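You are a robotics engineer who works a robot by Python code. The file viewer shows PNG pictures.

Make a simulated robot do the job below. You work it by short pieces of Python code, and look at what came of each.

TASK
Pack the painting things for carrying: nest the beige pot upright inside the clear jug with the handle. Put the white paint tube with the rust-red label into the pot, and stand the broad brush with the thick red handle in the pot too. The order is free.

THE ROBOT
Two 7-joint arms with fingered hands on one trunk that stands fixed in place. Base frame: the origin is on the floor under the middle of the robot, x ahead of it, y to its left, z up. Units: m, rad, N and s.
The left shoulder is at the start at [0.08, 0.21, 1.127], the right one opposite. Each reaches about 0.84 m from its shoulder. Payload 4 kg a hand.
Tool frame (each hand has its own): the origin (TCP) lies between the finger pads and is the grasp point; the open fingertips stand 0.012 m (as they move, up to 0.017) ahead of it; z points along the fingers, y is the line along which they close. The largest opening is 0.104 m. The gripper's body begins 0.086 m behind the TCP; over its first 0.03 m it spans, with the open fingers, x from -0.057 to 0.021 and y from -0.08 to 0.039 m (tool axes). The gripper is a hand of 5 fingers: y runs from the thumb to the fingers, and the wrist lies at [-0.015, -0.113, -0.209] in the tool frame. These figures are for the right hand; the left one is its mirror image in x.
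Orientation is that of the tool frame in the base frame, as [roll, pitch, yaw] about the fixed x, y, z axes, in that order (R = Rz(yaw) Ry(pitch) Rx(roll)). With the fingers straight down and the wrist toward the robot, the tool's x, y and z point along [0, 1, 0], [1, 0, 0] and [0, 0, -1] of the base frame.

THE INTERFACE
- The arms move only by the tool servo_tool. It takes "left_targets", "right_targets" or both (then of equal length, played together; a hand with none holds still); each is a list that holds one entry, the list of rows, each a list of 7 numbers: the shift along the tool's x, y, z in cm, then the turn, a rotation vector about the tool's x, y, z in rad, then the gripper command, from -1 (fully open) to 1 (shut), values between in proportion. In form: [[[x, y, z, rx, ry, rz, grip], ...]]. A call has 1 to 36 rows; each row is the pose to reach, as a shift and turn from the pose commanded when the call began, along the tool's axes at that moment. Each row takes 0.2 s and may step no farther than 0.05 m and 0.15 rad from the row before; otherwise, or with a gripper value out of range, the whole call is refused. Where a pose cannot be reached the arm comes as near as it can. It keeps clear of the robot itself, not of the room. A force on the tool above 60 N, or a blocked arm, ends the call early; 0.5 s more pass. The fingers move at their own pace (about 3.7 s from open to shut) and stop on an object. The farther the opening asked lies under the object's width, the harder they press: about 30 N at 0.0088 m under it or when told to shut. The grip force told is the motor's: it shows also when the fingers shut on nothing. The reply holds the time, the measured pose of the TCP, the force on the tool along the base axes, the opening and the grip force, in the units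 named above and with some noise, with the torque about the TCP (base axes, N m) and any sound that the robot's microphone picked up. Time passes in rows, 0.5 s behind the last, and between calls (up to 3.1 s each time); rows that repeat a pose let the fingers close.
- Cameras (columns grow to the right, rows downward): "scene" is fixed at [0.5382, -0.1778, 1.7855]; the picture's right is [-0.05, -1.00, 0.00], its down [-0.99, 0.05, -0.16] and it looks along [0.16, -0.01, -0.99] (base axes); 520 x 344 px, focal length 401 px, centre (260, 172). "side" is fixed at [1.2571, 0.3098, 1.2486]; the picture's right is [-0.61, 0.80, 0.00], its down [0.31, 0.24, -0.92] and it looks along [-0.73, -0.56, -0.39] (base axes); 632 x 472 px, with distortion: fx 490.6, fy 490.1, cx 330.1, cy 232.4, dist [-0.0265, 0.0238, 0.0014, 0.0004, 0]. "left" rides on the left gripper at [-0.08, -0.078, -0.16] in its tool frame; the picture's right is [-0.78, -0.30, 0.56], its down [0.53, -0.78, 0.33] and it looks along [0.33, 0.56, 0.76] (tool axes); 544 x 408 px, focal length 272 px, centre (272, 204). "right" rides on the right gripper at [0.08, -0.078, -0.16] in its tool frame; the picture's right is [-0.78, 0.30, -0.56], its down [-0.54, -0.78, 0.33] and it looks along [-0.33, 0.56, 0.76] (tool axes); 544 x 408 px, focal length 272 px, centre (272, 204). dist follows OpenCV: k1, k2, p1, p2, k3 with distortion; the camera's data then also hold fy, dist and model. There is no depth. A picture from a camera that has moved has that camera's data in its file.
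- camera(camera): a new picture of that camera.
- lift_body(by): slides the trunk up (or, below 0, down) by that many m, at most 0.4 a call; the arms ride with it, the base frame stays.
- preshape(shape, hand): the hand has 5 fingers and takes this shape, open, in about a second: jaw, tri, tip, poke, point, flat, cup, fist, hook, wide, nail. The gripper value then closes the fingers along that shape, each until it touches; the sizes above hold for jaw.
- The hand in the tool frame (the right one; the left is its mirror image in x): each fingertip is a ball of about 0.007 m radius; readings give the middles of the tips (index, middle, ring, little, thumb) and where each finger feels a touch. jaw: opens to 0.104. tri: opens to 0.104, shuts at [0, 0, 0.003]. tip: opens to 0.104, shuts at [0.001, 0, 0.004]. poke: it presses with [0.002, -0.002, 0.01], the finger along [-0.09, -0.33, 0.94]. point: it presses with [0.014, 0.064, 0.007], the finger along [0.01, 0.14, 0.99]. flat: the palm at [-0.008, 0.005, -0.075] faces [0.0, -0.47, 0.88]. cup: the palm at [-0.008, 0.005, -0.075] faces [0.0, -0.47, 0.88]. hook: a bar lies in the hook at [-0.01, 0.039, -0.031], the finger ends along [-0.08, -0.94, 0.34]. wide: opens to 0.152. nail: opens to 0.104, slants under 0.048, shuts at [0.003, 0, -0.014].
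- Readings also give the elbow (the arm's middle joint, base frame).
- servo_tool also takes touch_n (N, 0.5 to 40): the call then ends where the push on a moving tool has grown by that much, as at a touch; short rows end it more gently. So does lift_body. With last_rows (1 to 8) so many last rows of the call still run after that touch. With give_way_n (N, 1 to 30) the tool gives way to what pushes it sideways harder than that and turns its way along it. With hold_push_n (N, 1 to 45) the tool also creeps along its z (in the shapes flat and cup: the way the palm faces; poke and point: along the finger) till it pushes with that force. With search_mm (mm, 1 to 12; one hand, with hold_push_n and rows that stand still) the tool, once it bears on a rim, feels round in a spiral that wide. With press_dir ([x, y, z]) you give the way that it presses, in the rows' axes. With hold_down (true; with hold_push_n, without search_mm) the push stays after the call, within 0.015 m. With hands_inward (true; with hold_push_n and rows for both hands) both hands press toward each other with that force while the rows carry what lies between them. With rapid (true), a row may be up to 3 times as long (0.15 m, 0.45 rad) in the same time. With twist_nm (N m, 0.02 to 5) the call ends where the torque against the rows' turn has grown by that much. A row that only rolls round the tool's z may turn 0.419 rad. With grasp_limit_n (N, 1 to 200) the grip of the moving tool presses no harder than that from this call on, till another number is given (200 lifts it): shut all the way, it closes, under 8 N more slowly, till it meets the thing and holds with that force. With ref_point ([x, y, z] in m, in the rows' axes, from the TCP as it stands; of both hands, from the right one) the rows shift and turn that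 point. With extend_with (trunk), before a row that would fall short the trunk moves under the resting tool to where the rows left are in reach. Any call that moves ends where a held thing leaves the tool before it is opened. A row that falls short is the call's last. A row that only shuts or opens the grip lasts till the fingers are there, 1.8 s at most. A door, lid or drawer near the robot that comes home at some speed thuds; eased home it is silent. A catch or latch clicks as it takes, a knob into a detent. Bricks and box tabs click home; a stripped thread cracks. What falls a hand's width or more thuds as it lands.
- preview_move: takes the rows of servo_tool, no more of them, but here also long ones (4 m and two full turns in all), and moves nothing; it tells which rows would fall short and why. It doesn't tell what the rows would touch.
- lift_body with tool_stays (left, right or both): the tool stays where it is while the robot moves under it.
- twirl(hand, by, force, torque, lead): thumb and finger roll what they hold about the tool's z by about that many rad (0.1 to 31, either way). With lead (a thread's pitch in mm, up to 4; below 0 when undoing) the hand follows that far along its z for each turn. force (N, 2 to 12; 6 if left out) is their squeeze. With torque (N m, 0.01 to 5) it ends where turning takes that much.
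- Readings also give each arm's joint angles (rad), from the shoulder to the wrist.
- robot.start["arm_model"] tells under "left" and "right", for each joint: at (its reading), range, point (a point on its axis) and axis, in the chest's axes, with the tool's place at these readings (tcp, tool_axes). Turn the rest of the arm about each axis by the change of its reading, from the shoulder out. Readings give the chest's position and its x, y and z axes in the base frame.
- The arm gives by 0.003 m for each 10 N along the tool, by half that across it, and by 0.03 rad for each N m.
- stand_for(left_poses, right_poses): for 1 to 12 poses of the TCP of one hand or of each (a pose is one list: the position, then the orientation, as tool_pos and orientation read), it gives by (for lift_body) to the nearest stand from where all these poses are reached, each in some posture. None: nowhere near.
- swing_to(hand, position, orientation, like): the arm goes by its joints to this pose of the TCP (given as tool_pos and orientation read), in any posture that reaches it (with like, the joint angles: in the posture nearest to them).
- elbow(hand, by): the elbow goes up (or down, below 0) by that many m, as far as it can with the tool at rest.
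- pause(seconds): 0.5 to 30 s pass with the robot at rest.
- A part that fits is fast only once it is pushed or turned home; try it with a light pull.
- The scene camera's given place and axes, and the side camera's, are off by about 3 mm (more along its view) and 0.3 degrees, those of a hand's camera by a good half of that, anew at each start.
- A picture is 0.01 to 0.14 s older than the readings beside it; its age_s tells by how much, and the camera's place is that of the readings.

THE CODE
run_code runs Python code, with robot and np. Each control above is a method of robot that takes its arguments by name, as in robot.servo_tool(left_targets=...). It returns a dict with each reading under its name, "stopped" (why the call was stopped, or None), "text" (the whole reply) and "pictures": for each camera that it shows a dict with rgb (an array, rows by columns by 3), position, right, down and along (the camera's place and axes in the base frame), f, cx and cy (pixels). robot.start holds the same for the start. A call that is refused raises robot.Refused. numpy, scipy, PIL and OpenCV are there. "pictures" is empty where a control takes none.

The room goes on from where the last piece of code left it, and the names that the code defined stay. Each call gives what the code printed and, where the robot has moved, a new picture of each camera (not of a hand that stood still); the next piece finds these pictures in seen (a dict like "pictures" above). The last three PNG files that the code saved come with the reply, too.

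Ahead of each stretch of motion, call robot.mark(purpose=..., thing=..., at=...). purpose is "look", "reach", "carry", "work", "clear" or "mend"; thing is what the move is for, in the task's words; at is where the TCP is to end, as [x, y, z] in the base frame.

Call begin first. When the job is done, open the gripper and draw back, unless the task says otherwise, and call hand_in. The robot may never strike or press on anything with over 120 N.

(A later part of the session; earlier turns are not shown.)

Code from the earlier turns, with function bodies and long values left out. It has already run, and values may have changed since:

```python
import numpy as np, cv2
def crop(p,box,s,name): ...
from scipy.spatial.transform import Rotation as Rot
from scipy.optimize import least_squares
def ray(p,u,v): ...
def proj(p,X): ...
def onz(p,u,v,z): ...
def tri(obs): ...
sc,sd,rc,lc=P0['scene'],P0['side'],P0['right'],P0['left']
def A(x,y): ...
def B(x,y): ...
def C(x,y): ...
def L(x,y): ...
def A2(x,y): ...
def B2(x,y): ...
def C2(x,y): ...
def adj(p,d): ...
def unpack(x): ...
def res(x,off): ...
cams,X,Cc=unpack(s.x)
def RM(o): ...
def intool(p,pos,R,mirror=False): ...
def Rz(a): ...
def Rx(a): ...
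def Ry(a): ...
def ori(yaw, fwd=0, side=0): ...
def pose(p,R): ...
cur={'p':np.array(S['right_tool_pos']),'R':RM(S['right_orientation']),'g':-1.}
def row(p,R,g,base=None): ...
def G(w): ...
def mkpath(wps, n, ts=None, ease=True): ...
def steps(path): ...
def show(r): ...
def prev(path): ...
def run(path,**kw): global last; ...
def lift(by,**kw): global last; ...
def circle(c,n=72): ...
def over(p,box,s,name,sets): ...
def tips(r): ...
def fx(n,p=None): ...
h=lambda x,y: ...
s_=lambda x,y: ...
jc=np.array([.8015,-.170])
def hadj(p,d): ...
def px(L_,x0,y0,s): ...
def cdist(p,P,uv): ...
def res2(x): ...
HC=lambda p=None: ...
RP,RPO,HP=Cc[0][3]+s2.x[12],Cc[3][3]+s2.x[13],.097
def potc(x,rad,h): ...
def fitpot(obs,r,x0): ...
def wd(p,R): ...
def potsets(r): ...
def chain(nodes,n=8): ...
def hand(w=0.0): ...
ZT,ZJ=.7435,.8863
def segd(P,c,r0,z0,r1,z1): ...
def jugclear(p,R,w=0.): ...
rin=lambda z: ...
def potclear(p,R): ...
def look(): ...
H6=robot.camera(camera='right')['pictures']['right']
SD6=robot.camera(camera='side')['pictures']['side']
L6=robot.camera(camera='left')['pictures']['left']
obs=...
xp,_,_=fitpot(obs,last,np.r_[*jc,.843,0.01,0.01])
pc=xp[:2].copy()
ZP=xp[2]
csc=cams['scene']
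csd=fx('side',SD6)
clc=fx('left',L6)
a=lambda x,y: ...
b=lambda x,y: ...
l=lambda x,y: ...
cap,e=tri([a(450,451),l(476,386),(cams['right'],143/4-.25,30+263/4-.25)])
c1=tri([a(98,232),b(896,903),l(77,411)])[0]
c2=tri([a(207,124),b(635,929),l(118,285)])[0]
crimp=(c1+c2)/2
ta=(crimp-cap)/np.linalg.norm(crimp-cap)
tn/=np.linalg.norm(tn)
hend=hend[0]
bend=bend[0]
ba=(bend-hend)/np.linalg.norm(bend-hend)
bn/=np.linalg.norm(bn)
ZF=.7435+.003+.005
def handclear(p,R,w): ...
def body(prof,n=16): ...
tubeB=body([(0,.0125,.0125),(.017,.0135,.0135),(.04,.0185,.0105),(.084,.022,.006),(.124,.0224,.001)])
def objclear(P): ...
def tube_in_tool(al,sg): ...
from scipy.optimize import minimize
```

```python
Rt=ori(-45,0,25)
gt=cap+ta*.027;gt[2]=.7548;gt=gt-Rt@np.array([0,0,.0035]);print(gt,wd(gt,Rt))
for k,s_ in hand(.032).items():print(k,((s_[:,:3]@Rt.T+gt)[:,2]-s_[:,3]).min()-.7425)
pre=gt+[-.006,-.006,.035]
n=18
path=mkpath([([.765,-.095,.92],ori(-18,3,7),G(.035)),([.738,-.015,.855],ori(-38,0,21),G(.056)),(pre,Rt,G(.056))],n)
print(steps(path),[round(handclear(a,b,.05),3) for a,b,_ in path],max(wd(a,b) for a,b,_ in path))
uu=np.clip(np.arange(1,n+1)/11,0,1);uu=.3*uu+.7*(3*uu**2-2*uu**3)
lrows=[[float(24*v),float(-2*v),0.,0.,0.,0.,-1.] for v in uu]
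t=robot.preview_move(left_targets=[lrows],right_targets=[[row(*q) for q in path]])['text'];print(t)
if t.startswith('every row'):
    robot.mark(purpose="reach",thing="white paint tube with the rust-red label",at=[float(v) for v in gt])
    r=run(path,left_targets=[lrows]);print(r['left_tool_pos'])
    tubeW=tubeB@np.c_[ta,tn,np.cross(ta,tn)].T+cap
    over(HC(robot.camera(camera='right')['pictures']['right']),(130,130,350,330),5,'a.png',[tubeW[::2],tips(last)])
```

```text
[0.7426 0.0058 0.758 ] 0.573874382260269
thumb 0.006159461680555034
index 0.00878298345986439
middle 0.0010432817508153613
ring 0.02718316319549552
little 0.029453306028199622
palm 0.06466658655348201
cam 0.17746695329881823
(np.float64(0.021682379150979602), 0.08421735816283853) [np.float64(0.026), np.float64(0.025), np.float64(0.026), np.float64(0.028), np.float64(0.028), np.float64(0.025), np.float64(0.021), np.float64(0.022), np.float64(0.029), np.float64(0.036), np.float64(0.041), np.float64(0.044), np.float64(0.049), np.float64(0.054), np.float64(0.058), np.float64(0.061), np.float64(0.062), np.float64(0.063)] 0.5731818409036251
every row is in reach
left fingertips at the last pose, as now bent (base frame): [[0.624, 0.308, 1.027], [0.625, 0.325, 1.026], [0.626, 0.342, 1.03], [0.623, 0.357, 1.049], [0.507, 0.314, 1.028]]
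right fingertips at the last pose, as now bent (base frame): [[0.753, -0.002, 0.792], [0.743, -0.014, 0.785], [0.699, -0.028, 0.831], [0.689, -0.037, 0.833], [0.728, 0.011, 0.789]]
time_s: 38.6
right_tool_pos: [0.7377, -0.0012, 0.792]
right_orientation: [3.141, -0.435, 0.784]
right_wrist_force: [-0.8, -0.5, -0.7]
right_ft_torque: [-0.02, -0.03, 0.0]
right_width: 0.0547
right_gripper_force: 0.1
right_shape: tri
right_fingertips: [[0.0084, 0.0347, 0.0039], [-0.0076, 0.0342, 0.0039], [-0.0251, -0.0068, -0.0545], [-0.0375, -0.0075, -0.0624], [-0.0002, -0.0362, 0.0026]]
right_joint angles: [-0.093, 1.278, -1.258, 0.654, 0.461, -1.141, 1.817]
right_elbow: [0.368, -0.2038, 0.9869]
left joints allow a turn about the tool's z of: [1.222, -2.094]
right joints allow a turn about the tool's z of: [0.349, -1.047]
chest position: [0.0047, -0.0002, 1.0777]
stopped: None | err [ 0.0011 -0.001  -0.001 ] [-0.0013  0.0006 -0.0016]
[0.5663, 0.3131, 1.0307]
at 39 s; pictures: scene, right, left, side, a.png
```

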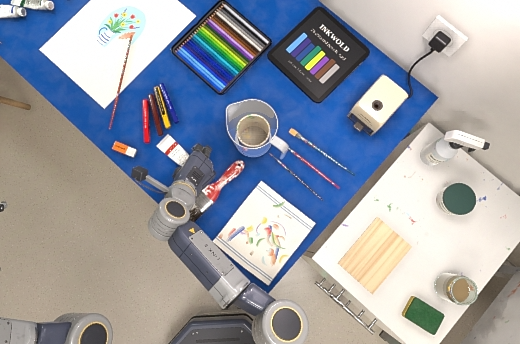

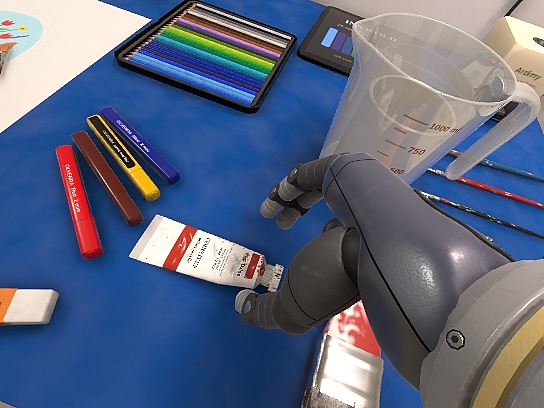

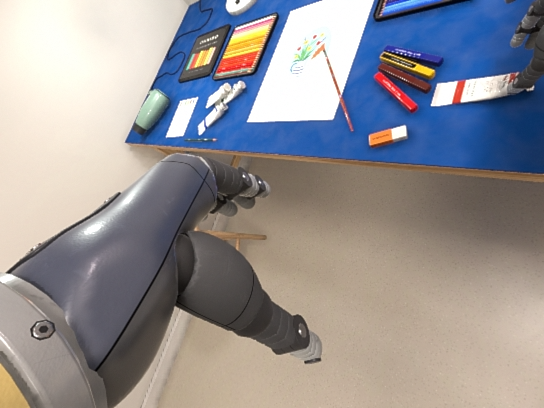

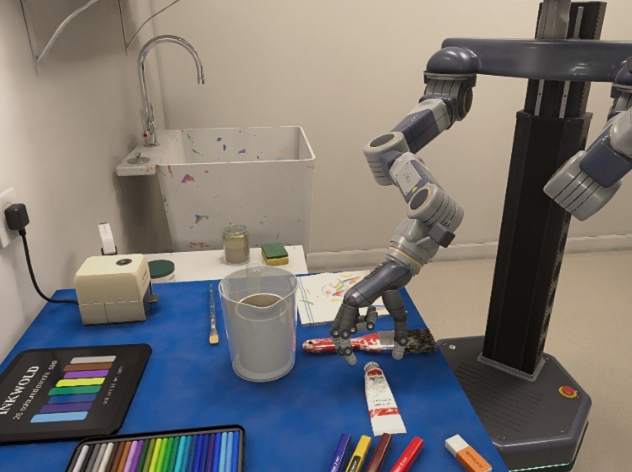

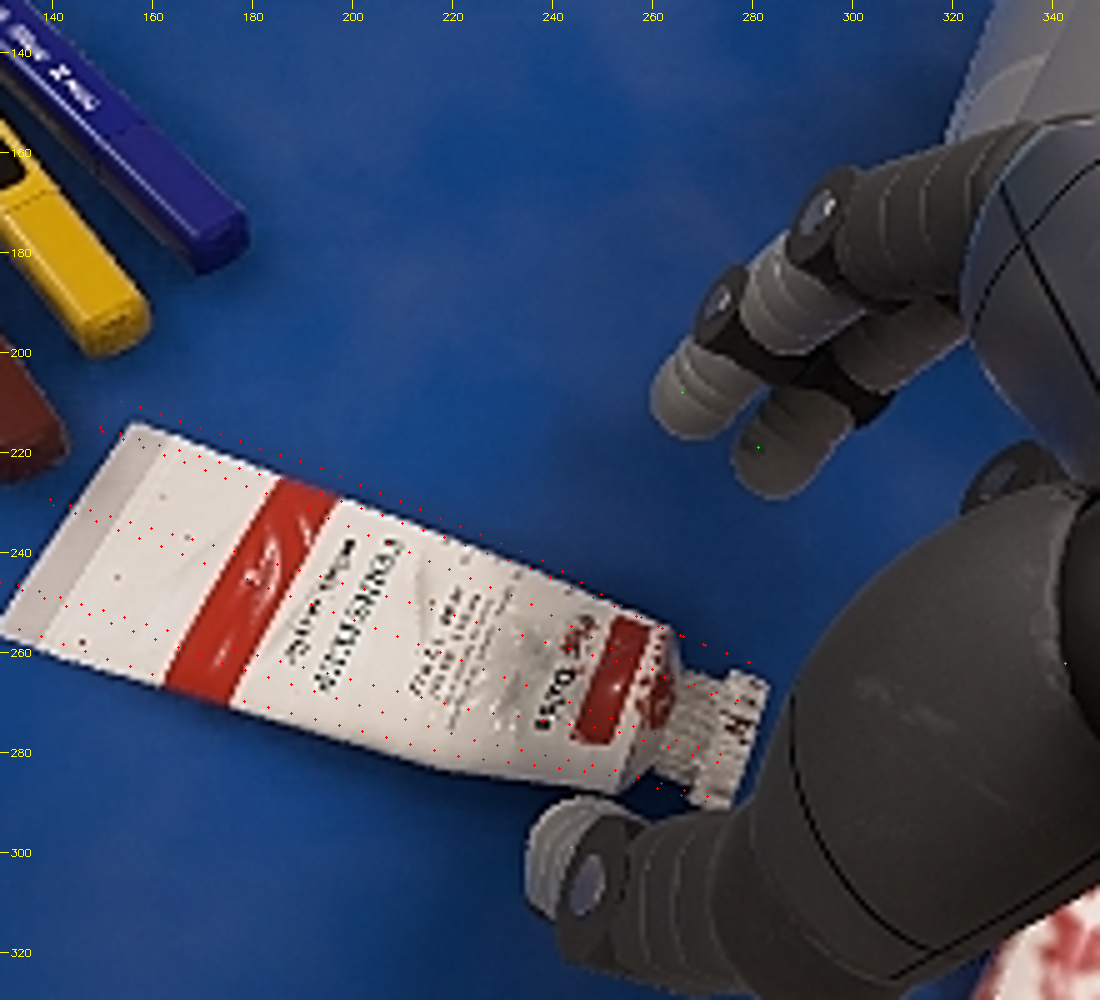

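```python
H7=seen['right'];L7=seen['left']
gt=gt+ta*.003+[-.001,.001,0]
r=run(mkpath([(gt,Rt,G(.05))],6),touch_n=4)
p=cur['p'].copy()
if r['stopped']:p=p+[0,0,.001]
r=run([(p,Rt,1.),(p,Rt,1.)],grasp_limit_n=9)
over(HC(robot.camera(camera='right')['pictures']['right']),(100,130,340,330),5,'a.png',[tubeW[::2],tips(last)])
over(fx('side',robot.camera(camera='side')['pictures']['side']),(310,320,440,445),8,'b.png',[tips(last)])
crop(L7,(180,70,260,150),8,'c.png')
```

```text
time_s: 40.7
right_tool_pos: [0.7435, 0.0084, 0.7565]
right_orientation: [3.141, -0.433, 0.784]
right_wrist_force: [0.3, -0.4, -0.7]
right_ft_torque: [0.04, 0.0, 0.0]
right_width: 0.051
right_gripper_force: 0.1
right_shape: tri
right_fingertips: [[0.0092, 0.0312, 0.0041], [-0.0078, 0.0333, 0.0042], [-0.0251, -0.0068, -0.0545], [-0.0375, -0.0075, -0.0624], [-0.0003, -0.0329, 0.0031]]
right_joint angles: [-0.185, 1.248, -1.248, 0.48, 0.443, -1.026, 1.824]
right_elbow: [0.3605, -0.179, 0.9762]
right joints allow a turn about the tool's z of: [0.175, -1.047]
chest position: [0.0048, 0.0001, 1.0776]
stopped: None | err [-0.0002 -0.0005 -0.0012] [-0.0027  0.002  -0.0016]
time_s: 43.0
right_tool_pos: [0.7442, 0.0079, 0.7586]
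right_orientation: [-3.14, -0.435, 0.786]
right_wrist_force: [-0.3, 0.4, 1.5]
right_mean force: [0.14, 0.08, 0.41]
right_ft_torque: [0.02, -0.05, 0.01]
right_width: 0.026
right_gripper_force: 9.0
right_shape: tri
right_fingertips: [[0.0082, 0.0182, 0.0039], [-0.0088, 0.0189, 0.0039], [-0.0249, -0.0071, -0.0627], [-0.0366, -0.0075, -0.0687], [0.0013, -0.0215, 0.0035]]
right_touch: [[0.0061, 0.0155, 0.0067], [-0.0079, 0.0148, 0.004], -, -, [0.0012, -0.0163, 0.0032]]
right_joint angles: [-0.183, 1.25, -1.25, 0.482, 0.443, -1.026, 1.826]
right_elbow: [0.3605, -0.179, 0.9762]
right joints allow a turn about the tool's z of: [0.175, -1.047]
chest position: [0.0046, 0.0001, 1.0777]
stopped: None | err [ 0.0005 -0.001   0.0009] [0.0001 0.002  0.0013]
at 43 s; pictures: scene, right, side, a.png, b.png, c.png
```

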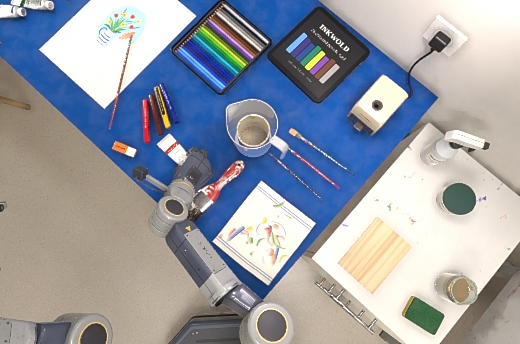

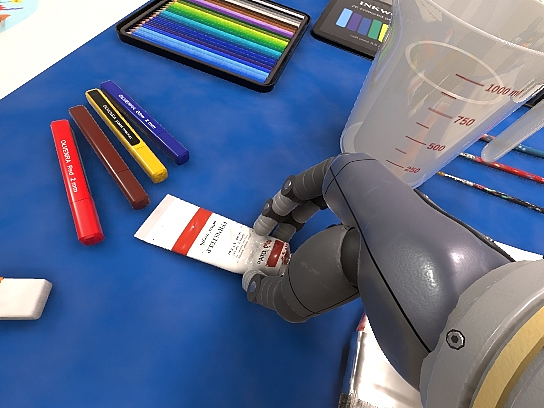

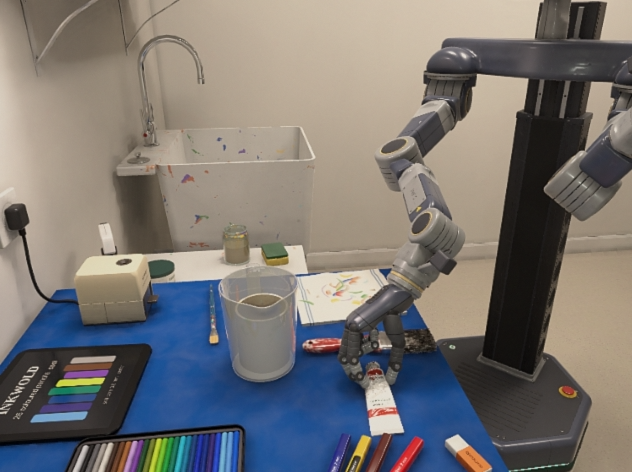

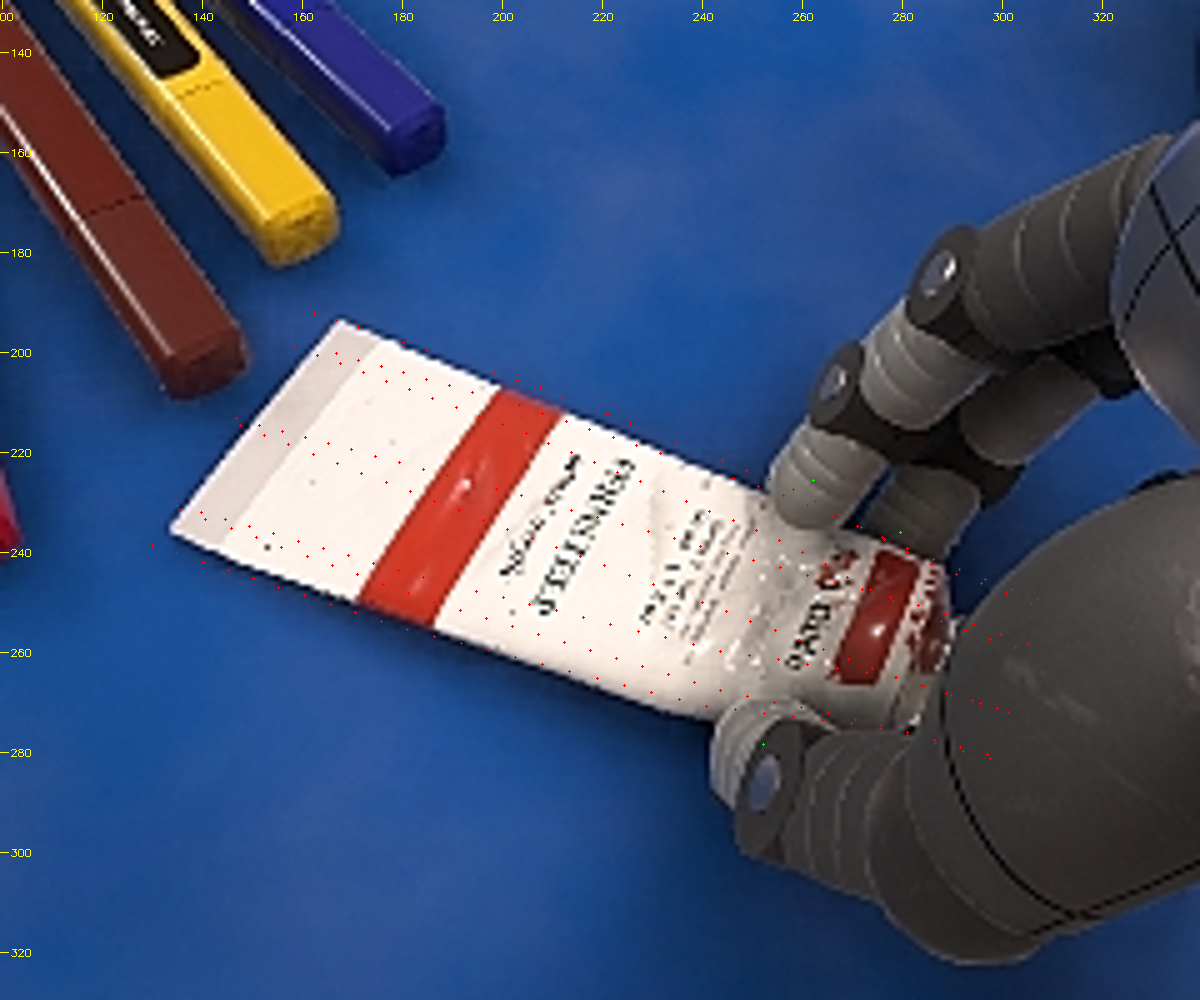

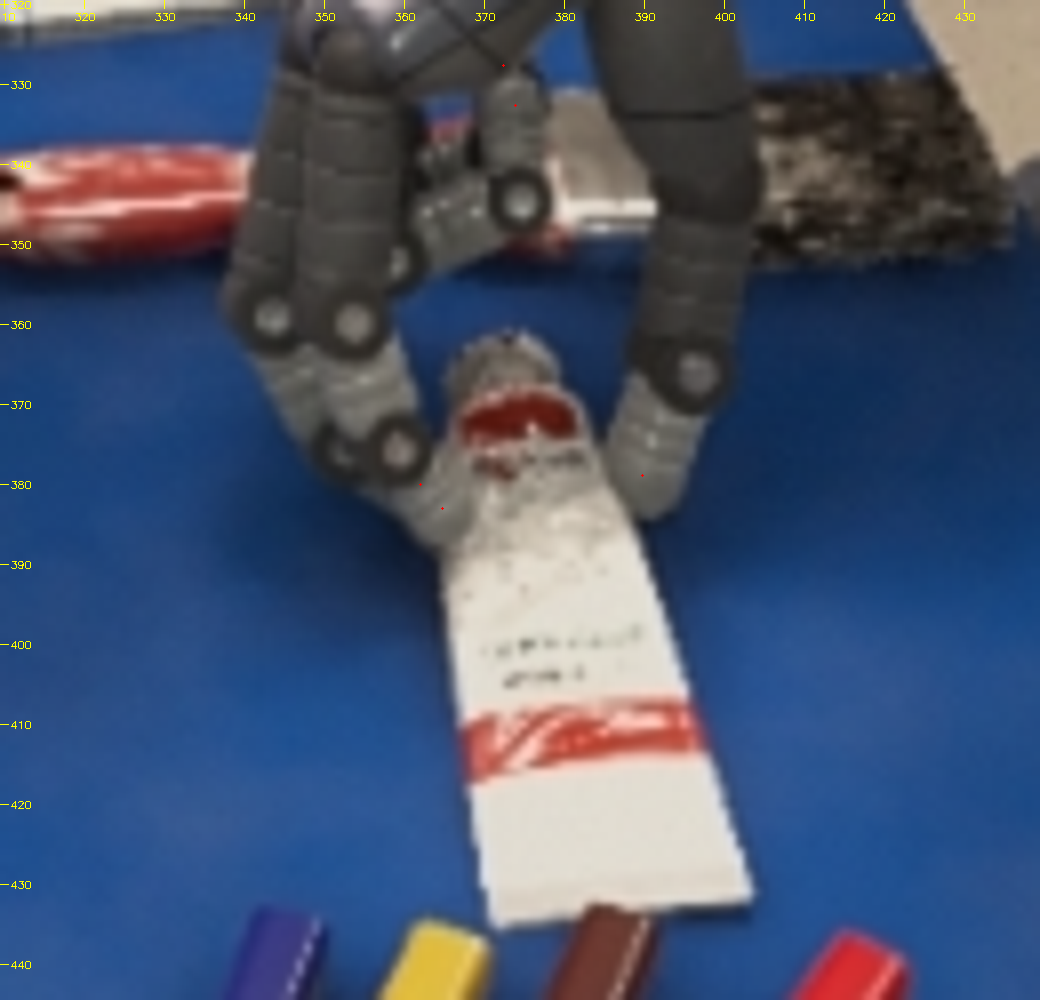

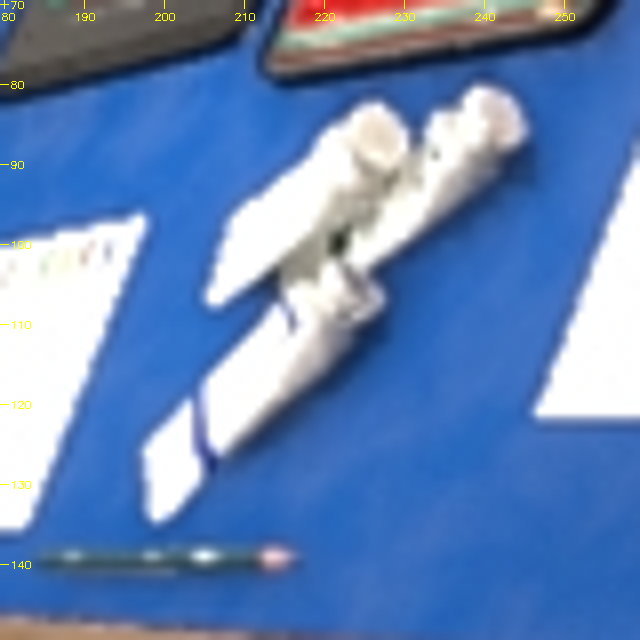

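```python
robot.mark(purpose="carry",thing="white paint tube with the rust-red label",at=[.801,-.187,.858])
H8=seen['right'];r8=last
r=run(mkpath([(cur['p']+[-.003,-.005,.035],ori(-43,0,21),1.)],5))
```

```text
time_s: 44.2
right_tool_pos: [0.7409, 0.0044, 0.7922]
right_orientation: [3.141, -0.365, 0.82]
right_wrist_force: [0.4, -0.5, -0.9]
right_ft_torque: [-0.01, 0.05, 0.04]
right_width: 0.0259
right_gripper_force: 8.9
right_shape: tri
right_fingertips: [[0.0085, 0.0169, 0.0023], [-0.0088, 0.0189, 0.0039], [-0.0253, -0.0049, -0.0649], [-0.0366, -0.005, -0.0703], [0.0007, -0.0212, 0.0034]]
right_touch: [[0.0052, 0.013, 0.0061], [-0.0088, 0.0137, 0.004], -, -, [0.0011, -0.0154, 0.0031]]
right_joint angles: [-0.166, 1.307, -1.218, 0.524, 0.483, -1.133, 1.702]
right_elbow: [0.3664, -0.1787, 0.9945]
right joints allow a turn about the tool's z of: [0.175, -1.047]
chest position: [0.0048, 0.0001, 1.0776]
stopped: None | err [ 0.0002  0.0005 -0.0005] [-0.0015  0.0006 -0.0005]
at 44 s; pictures: scene, right, side
```

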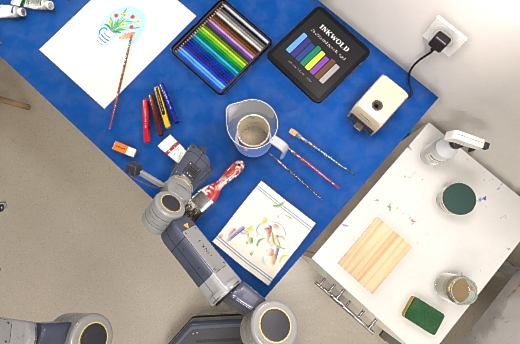

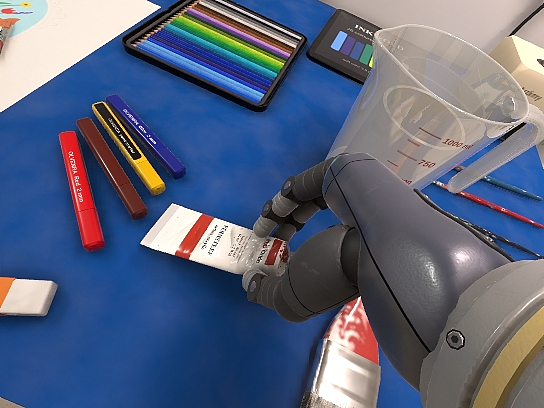

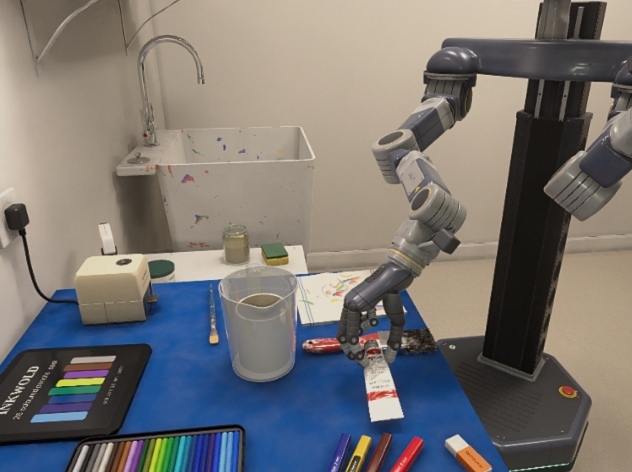

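```python
Rd=ori(28,-1,-42)
ph=np.array([.803,-.187,1.003])
path=mkpath([([.745,-.03,.92],ori(-22,2,-4),1.),([.772,-.105,.995],ori(6,2,-27),1.),(ph,Rd,1.)],22)
T=tube_in_tool(38,.03)
print(steps(path),max(wd(a,b) for a,b,_ in path),min(segd(T@b.T+a,jc,.0492,ZT,.07,ZJ).min() for a,b,_ in path))
t=robot.preview_move(right_targets=[[row(*q) for q in path]])['text'];print(t)
if t.startswith('every row'):
    r=run(path)
    H9=robot.camera(camera='right')['pictures']['right'];SD9=robot.camera(camera='side')['pictures']['side'];r9=r
    crop(H9,(100,150,340,330),5,'a.png');crop(SD9,(195,160,335,320),6,'b.png')
```

```text
(np.float64(0.020382214829425368), 0.10737488287002982) 0.6055883943138719 0.024308613738160918
right hand would fall short: row 11, 12 (row 11: joint 4 at its end (1 is at the shoulder); short by 0.021 m and 0.105 rad; another posture of the arm reaches the last pose; with extend_with the robot looks for a place from which the rows are in reach)
right fingertips at the last pose, as now bent (base frame): [[0.816, -0.175, 0.995], [0.824, -0.186, 1.005], [0.788, -0.166, 1.068], [0.79, -0.171, 1.079], [0.785, -0.198, 1.0]]
at 44 s; pictures: scene, side
```

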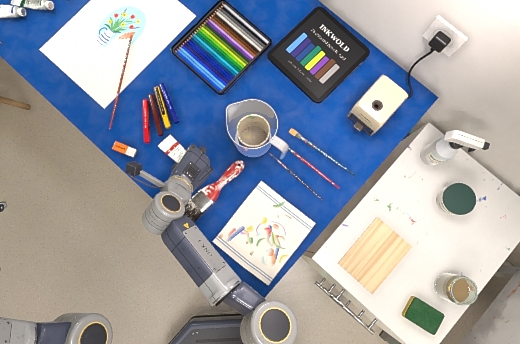

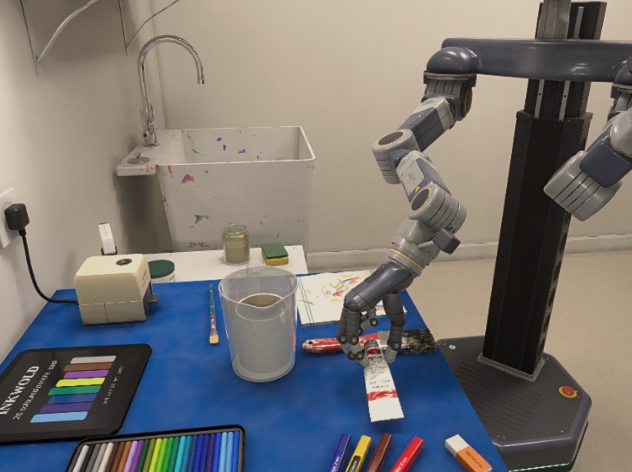

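```python
Rd=ori(32,-1,-42)
path=mkpath([([.735,-.035,.92],ori(-12,6,-2),1.),([.768,-.11,.995],ori(17,4,-26),1.),(ph,Rd,1.)],22)
print(steps(path),max(wd(a,b) for a,b,_ in path),min(segd(T@b.T+a,jc,.0492,ZT,.07,ZJ).min() for a,b,_ in path))
t=robot.preview_move(right_targets=[[row(*q) for q in path]])['text'];print(t)
if t.startswith('every row'):
    r=run(path)
    H9=robot.camera(camera='right')['pictures']['right'];SD9=robot.camera(camera='side')['pictures']['side'];r9=r
    crop(H9,(100,150,340,330),5,'a.png');crop(SD9,(195,160,335,320),6,'b.png')
```

```text
(np.float64(0.020509757837847357), 0.10851903310157404) 0.57379905561869 0.024168992432242607
every row is in reach
right fingertips at the last pose, as now bent (base frame): [[0.815, -0.174, 0.995], [0.824, -0.184, 1.005], [0.786, -0.167, 1.068], [0.789, -0.172, 1.079], [0.786, -0.199, 1.0]]
time_s: 49.8
right_tool_pos: [0.8032, -0.1865, 1.0034]
right_orientation: [-3.12, 0.734, 2.144]
right_wrist_force: [-0.3, -0.3, -0.5]
right_ft_torque: [0.02, 0.0, -0.02]
right_width: 0.0255
right_gripper_force: 8.8
right_shape: tri
right_fingertips: [[0.0085, 0.0169, 0.0023], [-0.0088, 0.0189, 0.0039], [-0.0252, -0.0042, -0.0653], [-0.0366, -0.005, -0.0703], [0.0007, -0.0212, 0.0034]]
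right_touch: [[0.0051, 0.0122, 0.0061], [-0.0079, 0.0155, 0.0039], -, -, [0.0005, -0.0164, 0.0029]]
right_joint angles: [0.122, 1.674, -1.295, 0.525, 0.848, -1.023, -0.33]
right_elbow: [0.3747, -0.2635, 1.1024]
right joints allow a turn about the tool's z of: [1.222, -0.349]
chest position: [0.0044, -0.0003, 1.0785]
stopped: None | err [0.0002 0.0005 0.0004] [-0.0002 -0.0018  0.0003]
at 50 s; pictures: scene, right, side, a.png, b.png
```

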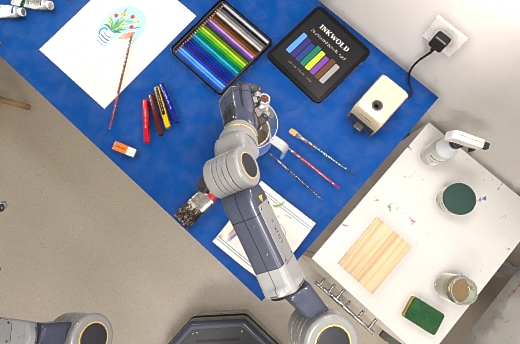

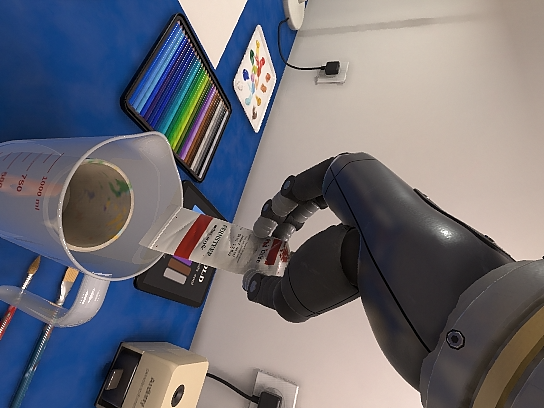

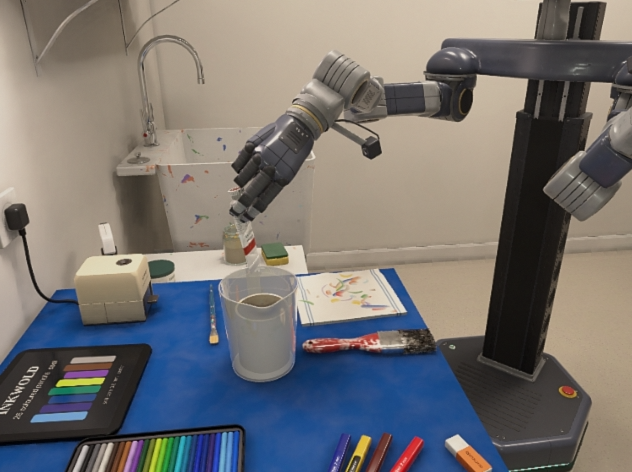

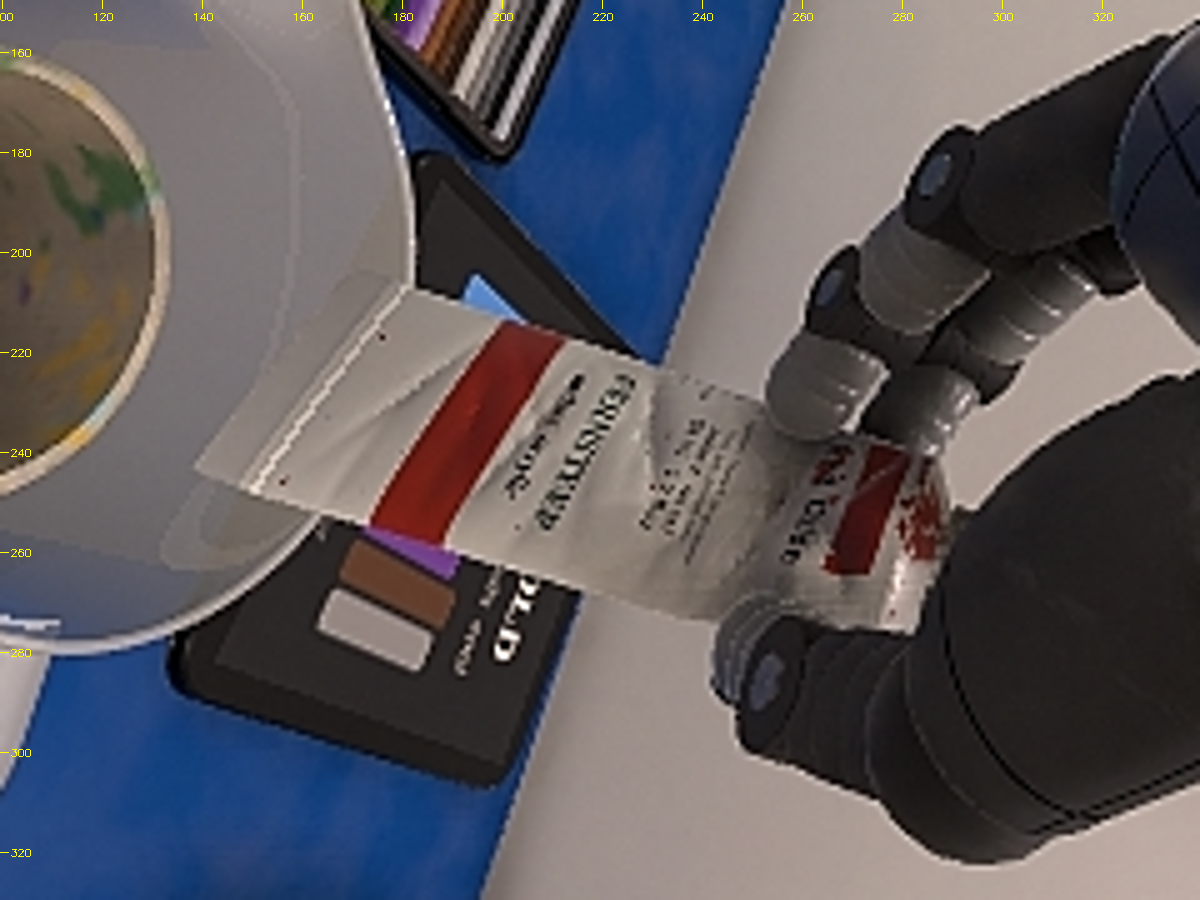

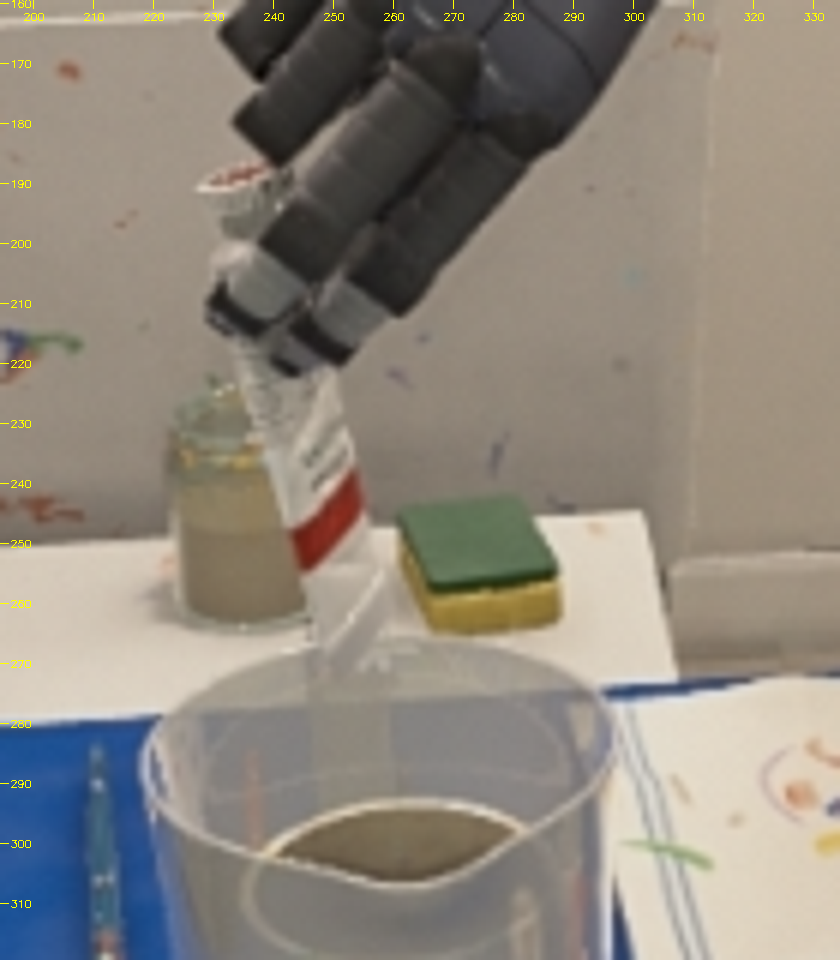

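```python
pos,R=np.array(r9['right_tool_pos']),RM(r9['right_orientation'])
hc_=intool(HC(H9),pos,R);sd_=intool(fx('side',SD9),pos,R)
h=lambda x,y:(hc_,*px([(x,y)],100,150,5)[0]);s_=lambda x,y:(sd_,*px([(x,y)],195,160,6)[0])
k1=tri([h(503,322),s_(302,571)]);k2=tri([h(370,524),s_(364,513)]);k3=tri([h(566,336),s_(292,534)]);k4=tri([h(441,548),s_(357,470)])
print(k1,k2,k3,k4,sep='\n')
def fr(x):
    M=Rot.from_rotvec(x[3:6]).as_matrix();W=lambda q:M@np.array(q)+x[:3];r=[]
    for q,os_ in[([x[6],.022,0],[h(503,322),s_(302,571)]),([x[6],-.022,0],[h(370,524),s_(364,513)]),([x[7],.0215,0],[h(566,336),s_(292,534)]),([x[7],-.0215,0],[h(441,548),s_(357,470)]),([.124,.0222,0],[h(357,270)]),([.124,-.0222,0],[h(193,468)]),([0,0,0],[s_(240,177)])]:
        for p_,u_,v_ in os_:r+=list(proj(p_,W(q))[0]-[u_,v_])
    r+=list((W([.031,0,0])-[0,-.001,.004])/.002)
    return r
s=least_squares(fr,[-.025,0,-.015,0,-.63,0,.09,.078]);Mt=Rot.from_rotvec(s.x[3:6]).as_matrix();ot=s.x[:3];print(s.cost,s.x,Mt[:,0])
T=tubeB@Mt.T+ot;print('crimp world',R@(Mt@[.124,0,0]+ot)+pos,'axis',R@Mt[:,0])
for yaw in(20,26,32):
    def f(x):
        R=ori(yaw,x[3]*10,x[4]*10);p=np.r_[pc,.86]+x[:3]/100;P=T@R.T+p
        return p,R,P[:,2].min()-ZF,handclear(p,R,.04),objclear(P),wd(p,R)
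    xh=(Rz(yaw)@[0,1,0])[:2]
    def cost(x):
        p,R,d,hc,oc,w=f(x);cr=(R@(Mt@[.124,0,0]+ot)+p)[:2]-pc
        return max(d,0)+10*(max(0,.003-hc)+max(0,.002-oc)+max(0,w-.587))+.001*x[3]**2+.6*max(0,cr@xh+.007)
    s=min((minimize(cost,[.5,-1.5,z0,0,-4.5],method='Nelder-Mead',options={'maxfev':900,'initial_simplex':np.array([.5,-1.5,z0,0,-4.5])+np.vstack([np.zeros(5),np.eye(5)*.4])}) for z0 in(0,2)),key=lambda s:s.fun)
    p,R_,d,hc,oc,w=f(s.x);print(yaw,p,s.x[3:]*10,'drop',round(d,4),round(hc,4),round(oc,4),round(w,3),'crimp',(R_@(Mt@[.124,0,0]+ot)+p)[:2]-pc)
```

```text
(array([0.0441, 0.024 , 0.0453]), [array([1. , 0.8]), array([0.5, 0.6])])
(array([ 0.0488, -0.0162,  0.0438]), [array([-0.7, -0.5]), array([-0.3, -0.3])])
(array([0.0355, 0.0247, 0.0387]), [array([0.5, 0.4]), array([0.2, 0.3])])
(array([ 0.0397, -0.0168,  0.0357]), [array([-1.2, -0.8]), array([-0.5, -0.5])])
10.199826096280738 [-0.0275  0.0008 -0.0132  0.1047 -0.6541  0.0754  0.0937  0.0821] [0.7911 0.0369 0.6105]
crimp world [ 0.8009 -0.1755  0.9096] axis [-0.0766  0.1624 -0.9837]
20 [ 0.8027 -0.184   0.8565] [  1.1693 -44.3802] drop 0.0102 0.003 0.006 0.582 crimp [ 0.0091 -0.0041]
26 [ 0.804  -0.1846  0.8563] [  0.7267 -44.5888] drop 0.0101 0.003 0.0052 0.573 crimp [ 0.0089 -0.005 ]
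32 [ 0.8054 -0.1846  0.8557] [ -1.1335 -43.4116] drop 0.0101 0.003 0.0052 0.571 crimp [ 0.0058 -0.0046]
at 50 s; pictures: none, as the robot has not moved
```

```python
Rd=ori(28,-1,-44.5)
r=run(mkpath([([.8042,-.185,.874],Rd,1.)],10))
r=run(mkpath([([.8045,-.1855,.852],Rd,1.)],4),touch_n=2.5)
def look2(extra=[]):
    sets=[circle([*jc,.8863,.0587]),circle([*jc,.7435,.0497]),circle([*pc,ZP,RP])]+extra
    over(HC(robot.camera(camera='right')['pictures']['right']),(100,110,340,360),4,'a.png',sets)
    over(fx('side',robot.camera(camera='side')['pictures']['side']),(195,215,335,390),6,'b.png',sets)
look2()
```

```text
time_s: 52.2
right_tool_pos: [0.8047, -0.182, 0.8743]
right_orientation: [-3.124, 0.774, 2.074]
right_wrist_force: [0.2, -0.4, -1.1]
right_ft_torque: [-0.04, -0.04, 0.0]
right_width: 0.0233
right_gripper_force: 9.6
right_shape: tri
right_fingertips: [[0.009, 0.0162, 0.0035], [-0.0088, 0.0189, 0.0039], [-0.0252, -0.0042, -0.0653], [-0.0366, -0.005, -0.0703], [0.0001, -0.0212, 0.0033]]
right_touch: [[0.0049, 0.0132, 0.0078], [-0.008, 0.0141, 0.0038], -, -, [0.0012, -0.0161, 0.004]]
right_joint angles: [0.106, 1.454, -1.424, 0.548, 0.63, -0.876, -0.037]
right_elbow: [0.3721, -0.2624, 1.0422]
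right joints allow a turn about the tool's z of: [0.873, -0.349]
chest position: [0.0035, 0.001, 1.0793]
stopped: None | err [0.0005 0.003  0.0003] [ 0.0046 -0.0031  0.0022]
time_s: 53.5
right_tool_pos: [0.8044, -0.1849, 0.8532]
right_orientation: [-3.117, 0.779, 2.076]
right_wrist_force: [0.7, 0.7, 0.8]
right_ft_torque: [-0.01, 0.08, -0.03]
right_width: 0.0232
right_gripper_force: 9.0
right_shape: tri
right_fingertips: [[0.009, 0.0162, 0.0035], [-0.0088, 0.0189, 0.0039], [-0.0252, -0.0042, -0.0653], [-0.0366, -0.005, -0.0703], [0.0001, -0.0212, 0.0033]]
right_touch: [[0.0053, 0.0126, 0.0064], [-0.0073, 0.0151, 0.0046], -, -, [-0.0001, -0.0156, 0.0031]]
right_joint angles: [0.091, 1.421, -1.431, 0.515, 0.606, -0.841, -0.021]
right_elbow: [0.373, -0.2566, 1.0292]
right joints allow a turn about the tool's z of: [0.873, -0.349]
chest position: [0.0036, 0.001, 1.0793]
stopped: None | err [-0.0001  0.0006  0.0012] [-0.0022 -0.0011 -0.0007]
at 54 s; pictures: scene, right, side, a.png, b.png
```

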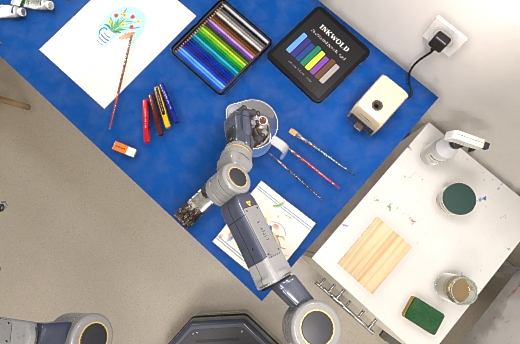

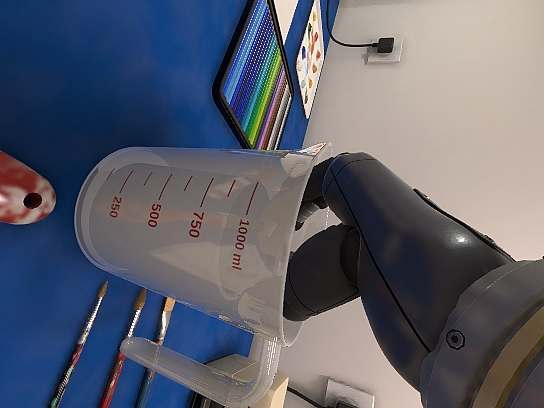

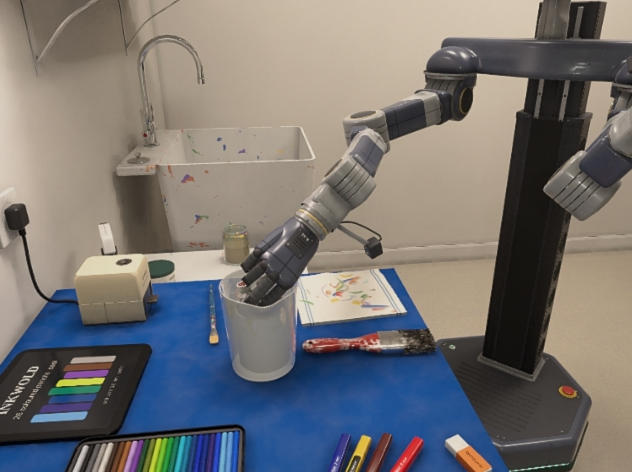

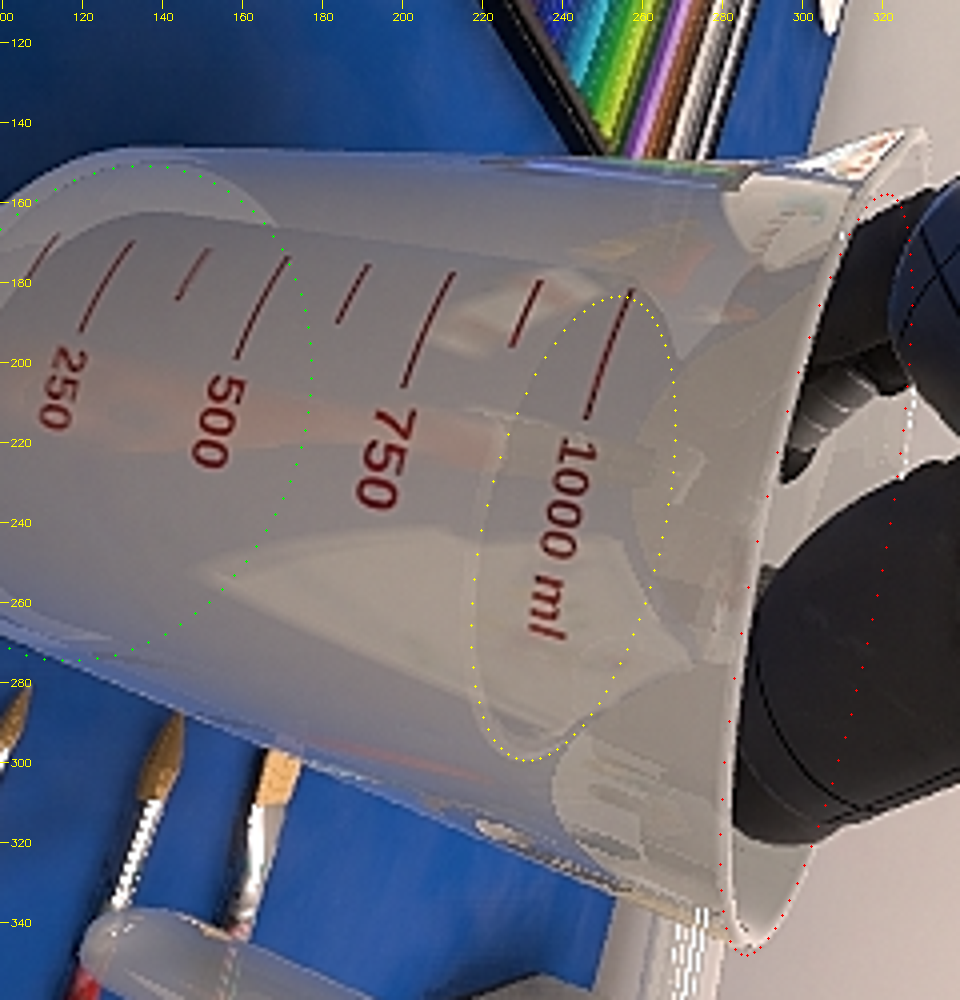

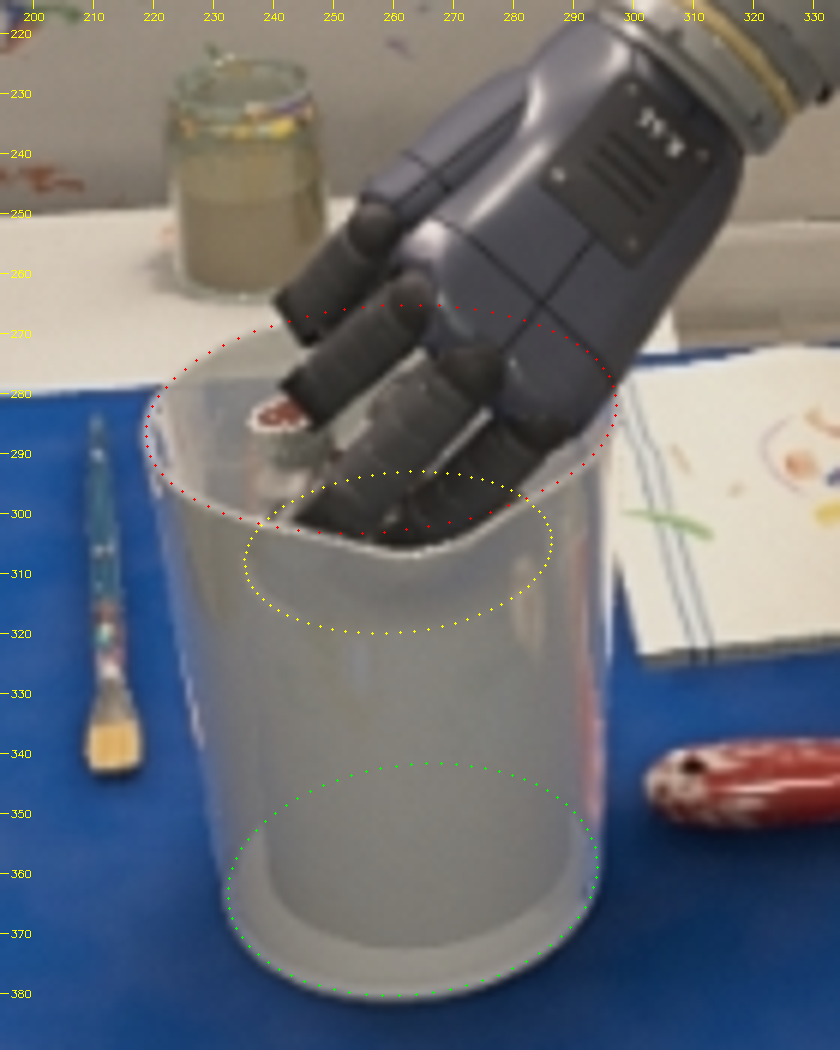

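```python
robot.mark(purpose="clear",thing="white paint tube with the rust-red label",at=[.79,-.16,.925])
p=cur['p'].copy()
r=run([(p+[0,0,.001],Rd,G(.042))])
Rb=ori(41.7,.7,-20)
gb=hend+ba*.159;gb[2]=.7528;gb=gb-Rb@np.array([0,0,.0035]);print(gb,wd(gb,Rb))
for k,s__ in hand(.05).items():print(k,((s__[:,:3]@Rb.T+gb)[:,2]-s__[:,3]).min()-.7425)
path=mkpath([(p+[-.004,.008,.03],Rd,G(.042)),([.792,-.162,.922],ori(29,0,-42),G(.042))],6)
print([float(round(handclear(a,b,.042),3)) for a,b,_ in path])
r=run(path)
```

```text
time_s: 55.0
right_tool_pos: [0.8037, -0.1858, 0.8537]
right_orientation: [-3.115, 0.776, 2.077]
right_wrist_force: [1.0, -0.5, 1.0]
right_ft_torque: [0.01, 0.23, 0.0]
right_width: 0.0429
right_gripper_force: 0.0
right_shape: tri
right_fingertips: [[0.0086, 0.0288, 0.0034], [-0.0086, 0.0261, 0.0025], [-0.0253, -0.0069, -0.0557], [-0.036, -0.0089, -0.0637], [-0.0011, -0.0318, 0.0031]]
right_touch: [[0.0079, 0.0354, 0.0056], [-0.0094, 0.0584, -0.032], -, -, [0.0086, -0.0495, -0.0501]]
right_joint angles: [0.089, 1.422, -1.426, 0.51, 0.613, -0.845, -0.031]
right_elbow: [0.3712, -0.2562, 1.032]
right joints allow a turn about the tool's z of: [0.873, -0.349]
chest position: [0.0034, 0.0009, 1.0793]
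stopped: None | err [-0.0008 -0.0003  0.0007] [-0.0003  0.0016 -0.0011]
[ 0.6349 -0.0194  0.7561] 0.4744277657772933
thumb 0.0038153179887112643
index 0.0006714928627363781
middle 0.0062927409025993475
ring 0.050754355684700214
little 0.06244768937325651
palm 0.0785072298315228
cam 0.11521651460240967
[0.004, 0.01, 0.016, 0.021, 0.028, 0.033]
time_s: 56.8
right_tool_pos: [0.7915, -0.1614, 0.9216]
right_orientation: [3.14, 0.735, 2.079]
right_wrist_force: [0.4, -0.7, -0.5]
right_ft_torque: [0.0, -0.03, -0.01]
right_width: 0.0402
right_gripper_force: 0.0
right_shape: tri
right_fingertips: [[0.0092, 0.0276, 0.0043], [-0.0081, 0.0281, 0.004], [-0.0249, -0.0071, -0.0553], [-0.0369, -0.0083, -0.0621], [0.0003, -0.029, 0.0027]]
right_joint angles: [0.129, 1.536, -1.396, 0.651, 0.705, -0.981, -0.056]
right_elbow: [0.3741, -0.2671, 1.0601]
right joints allow a turn about the tool's z of: [1.047, -0.524]
chest position: [0.0045, 0.0013, 1.0753]
stopped: None | err [-0.0005  0.0006 -0.0004] [-0.0011 -0.002   0.0031]
at 57 s; pictures: scene, right, side
```

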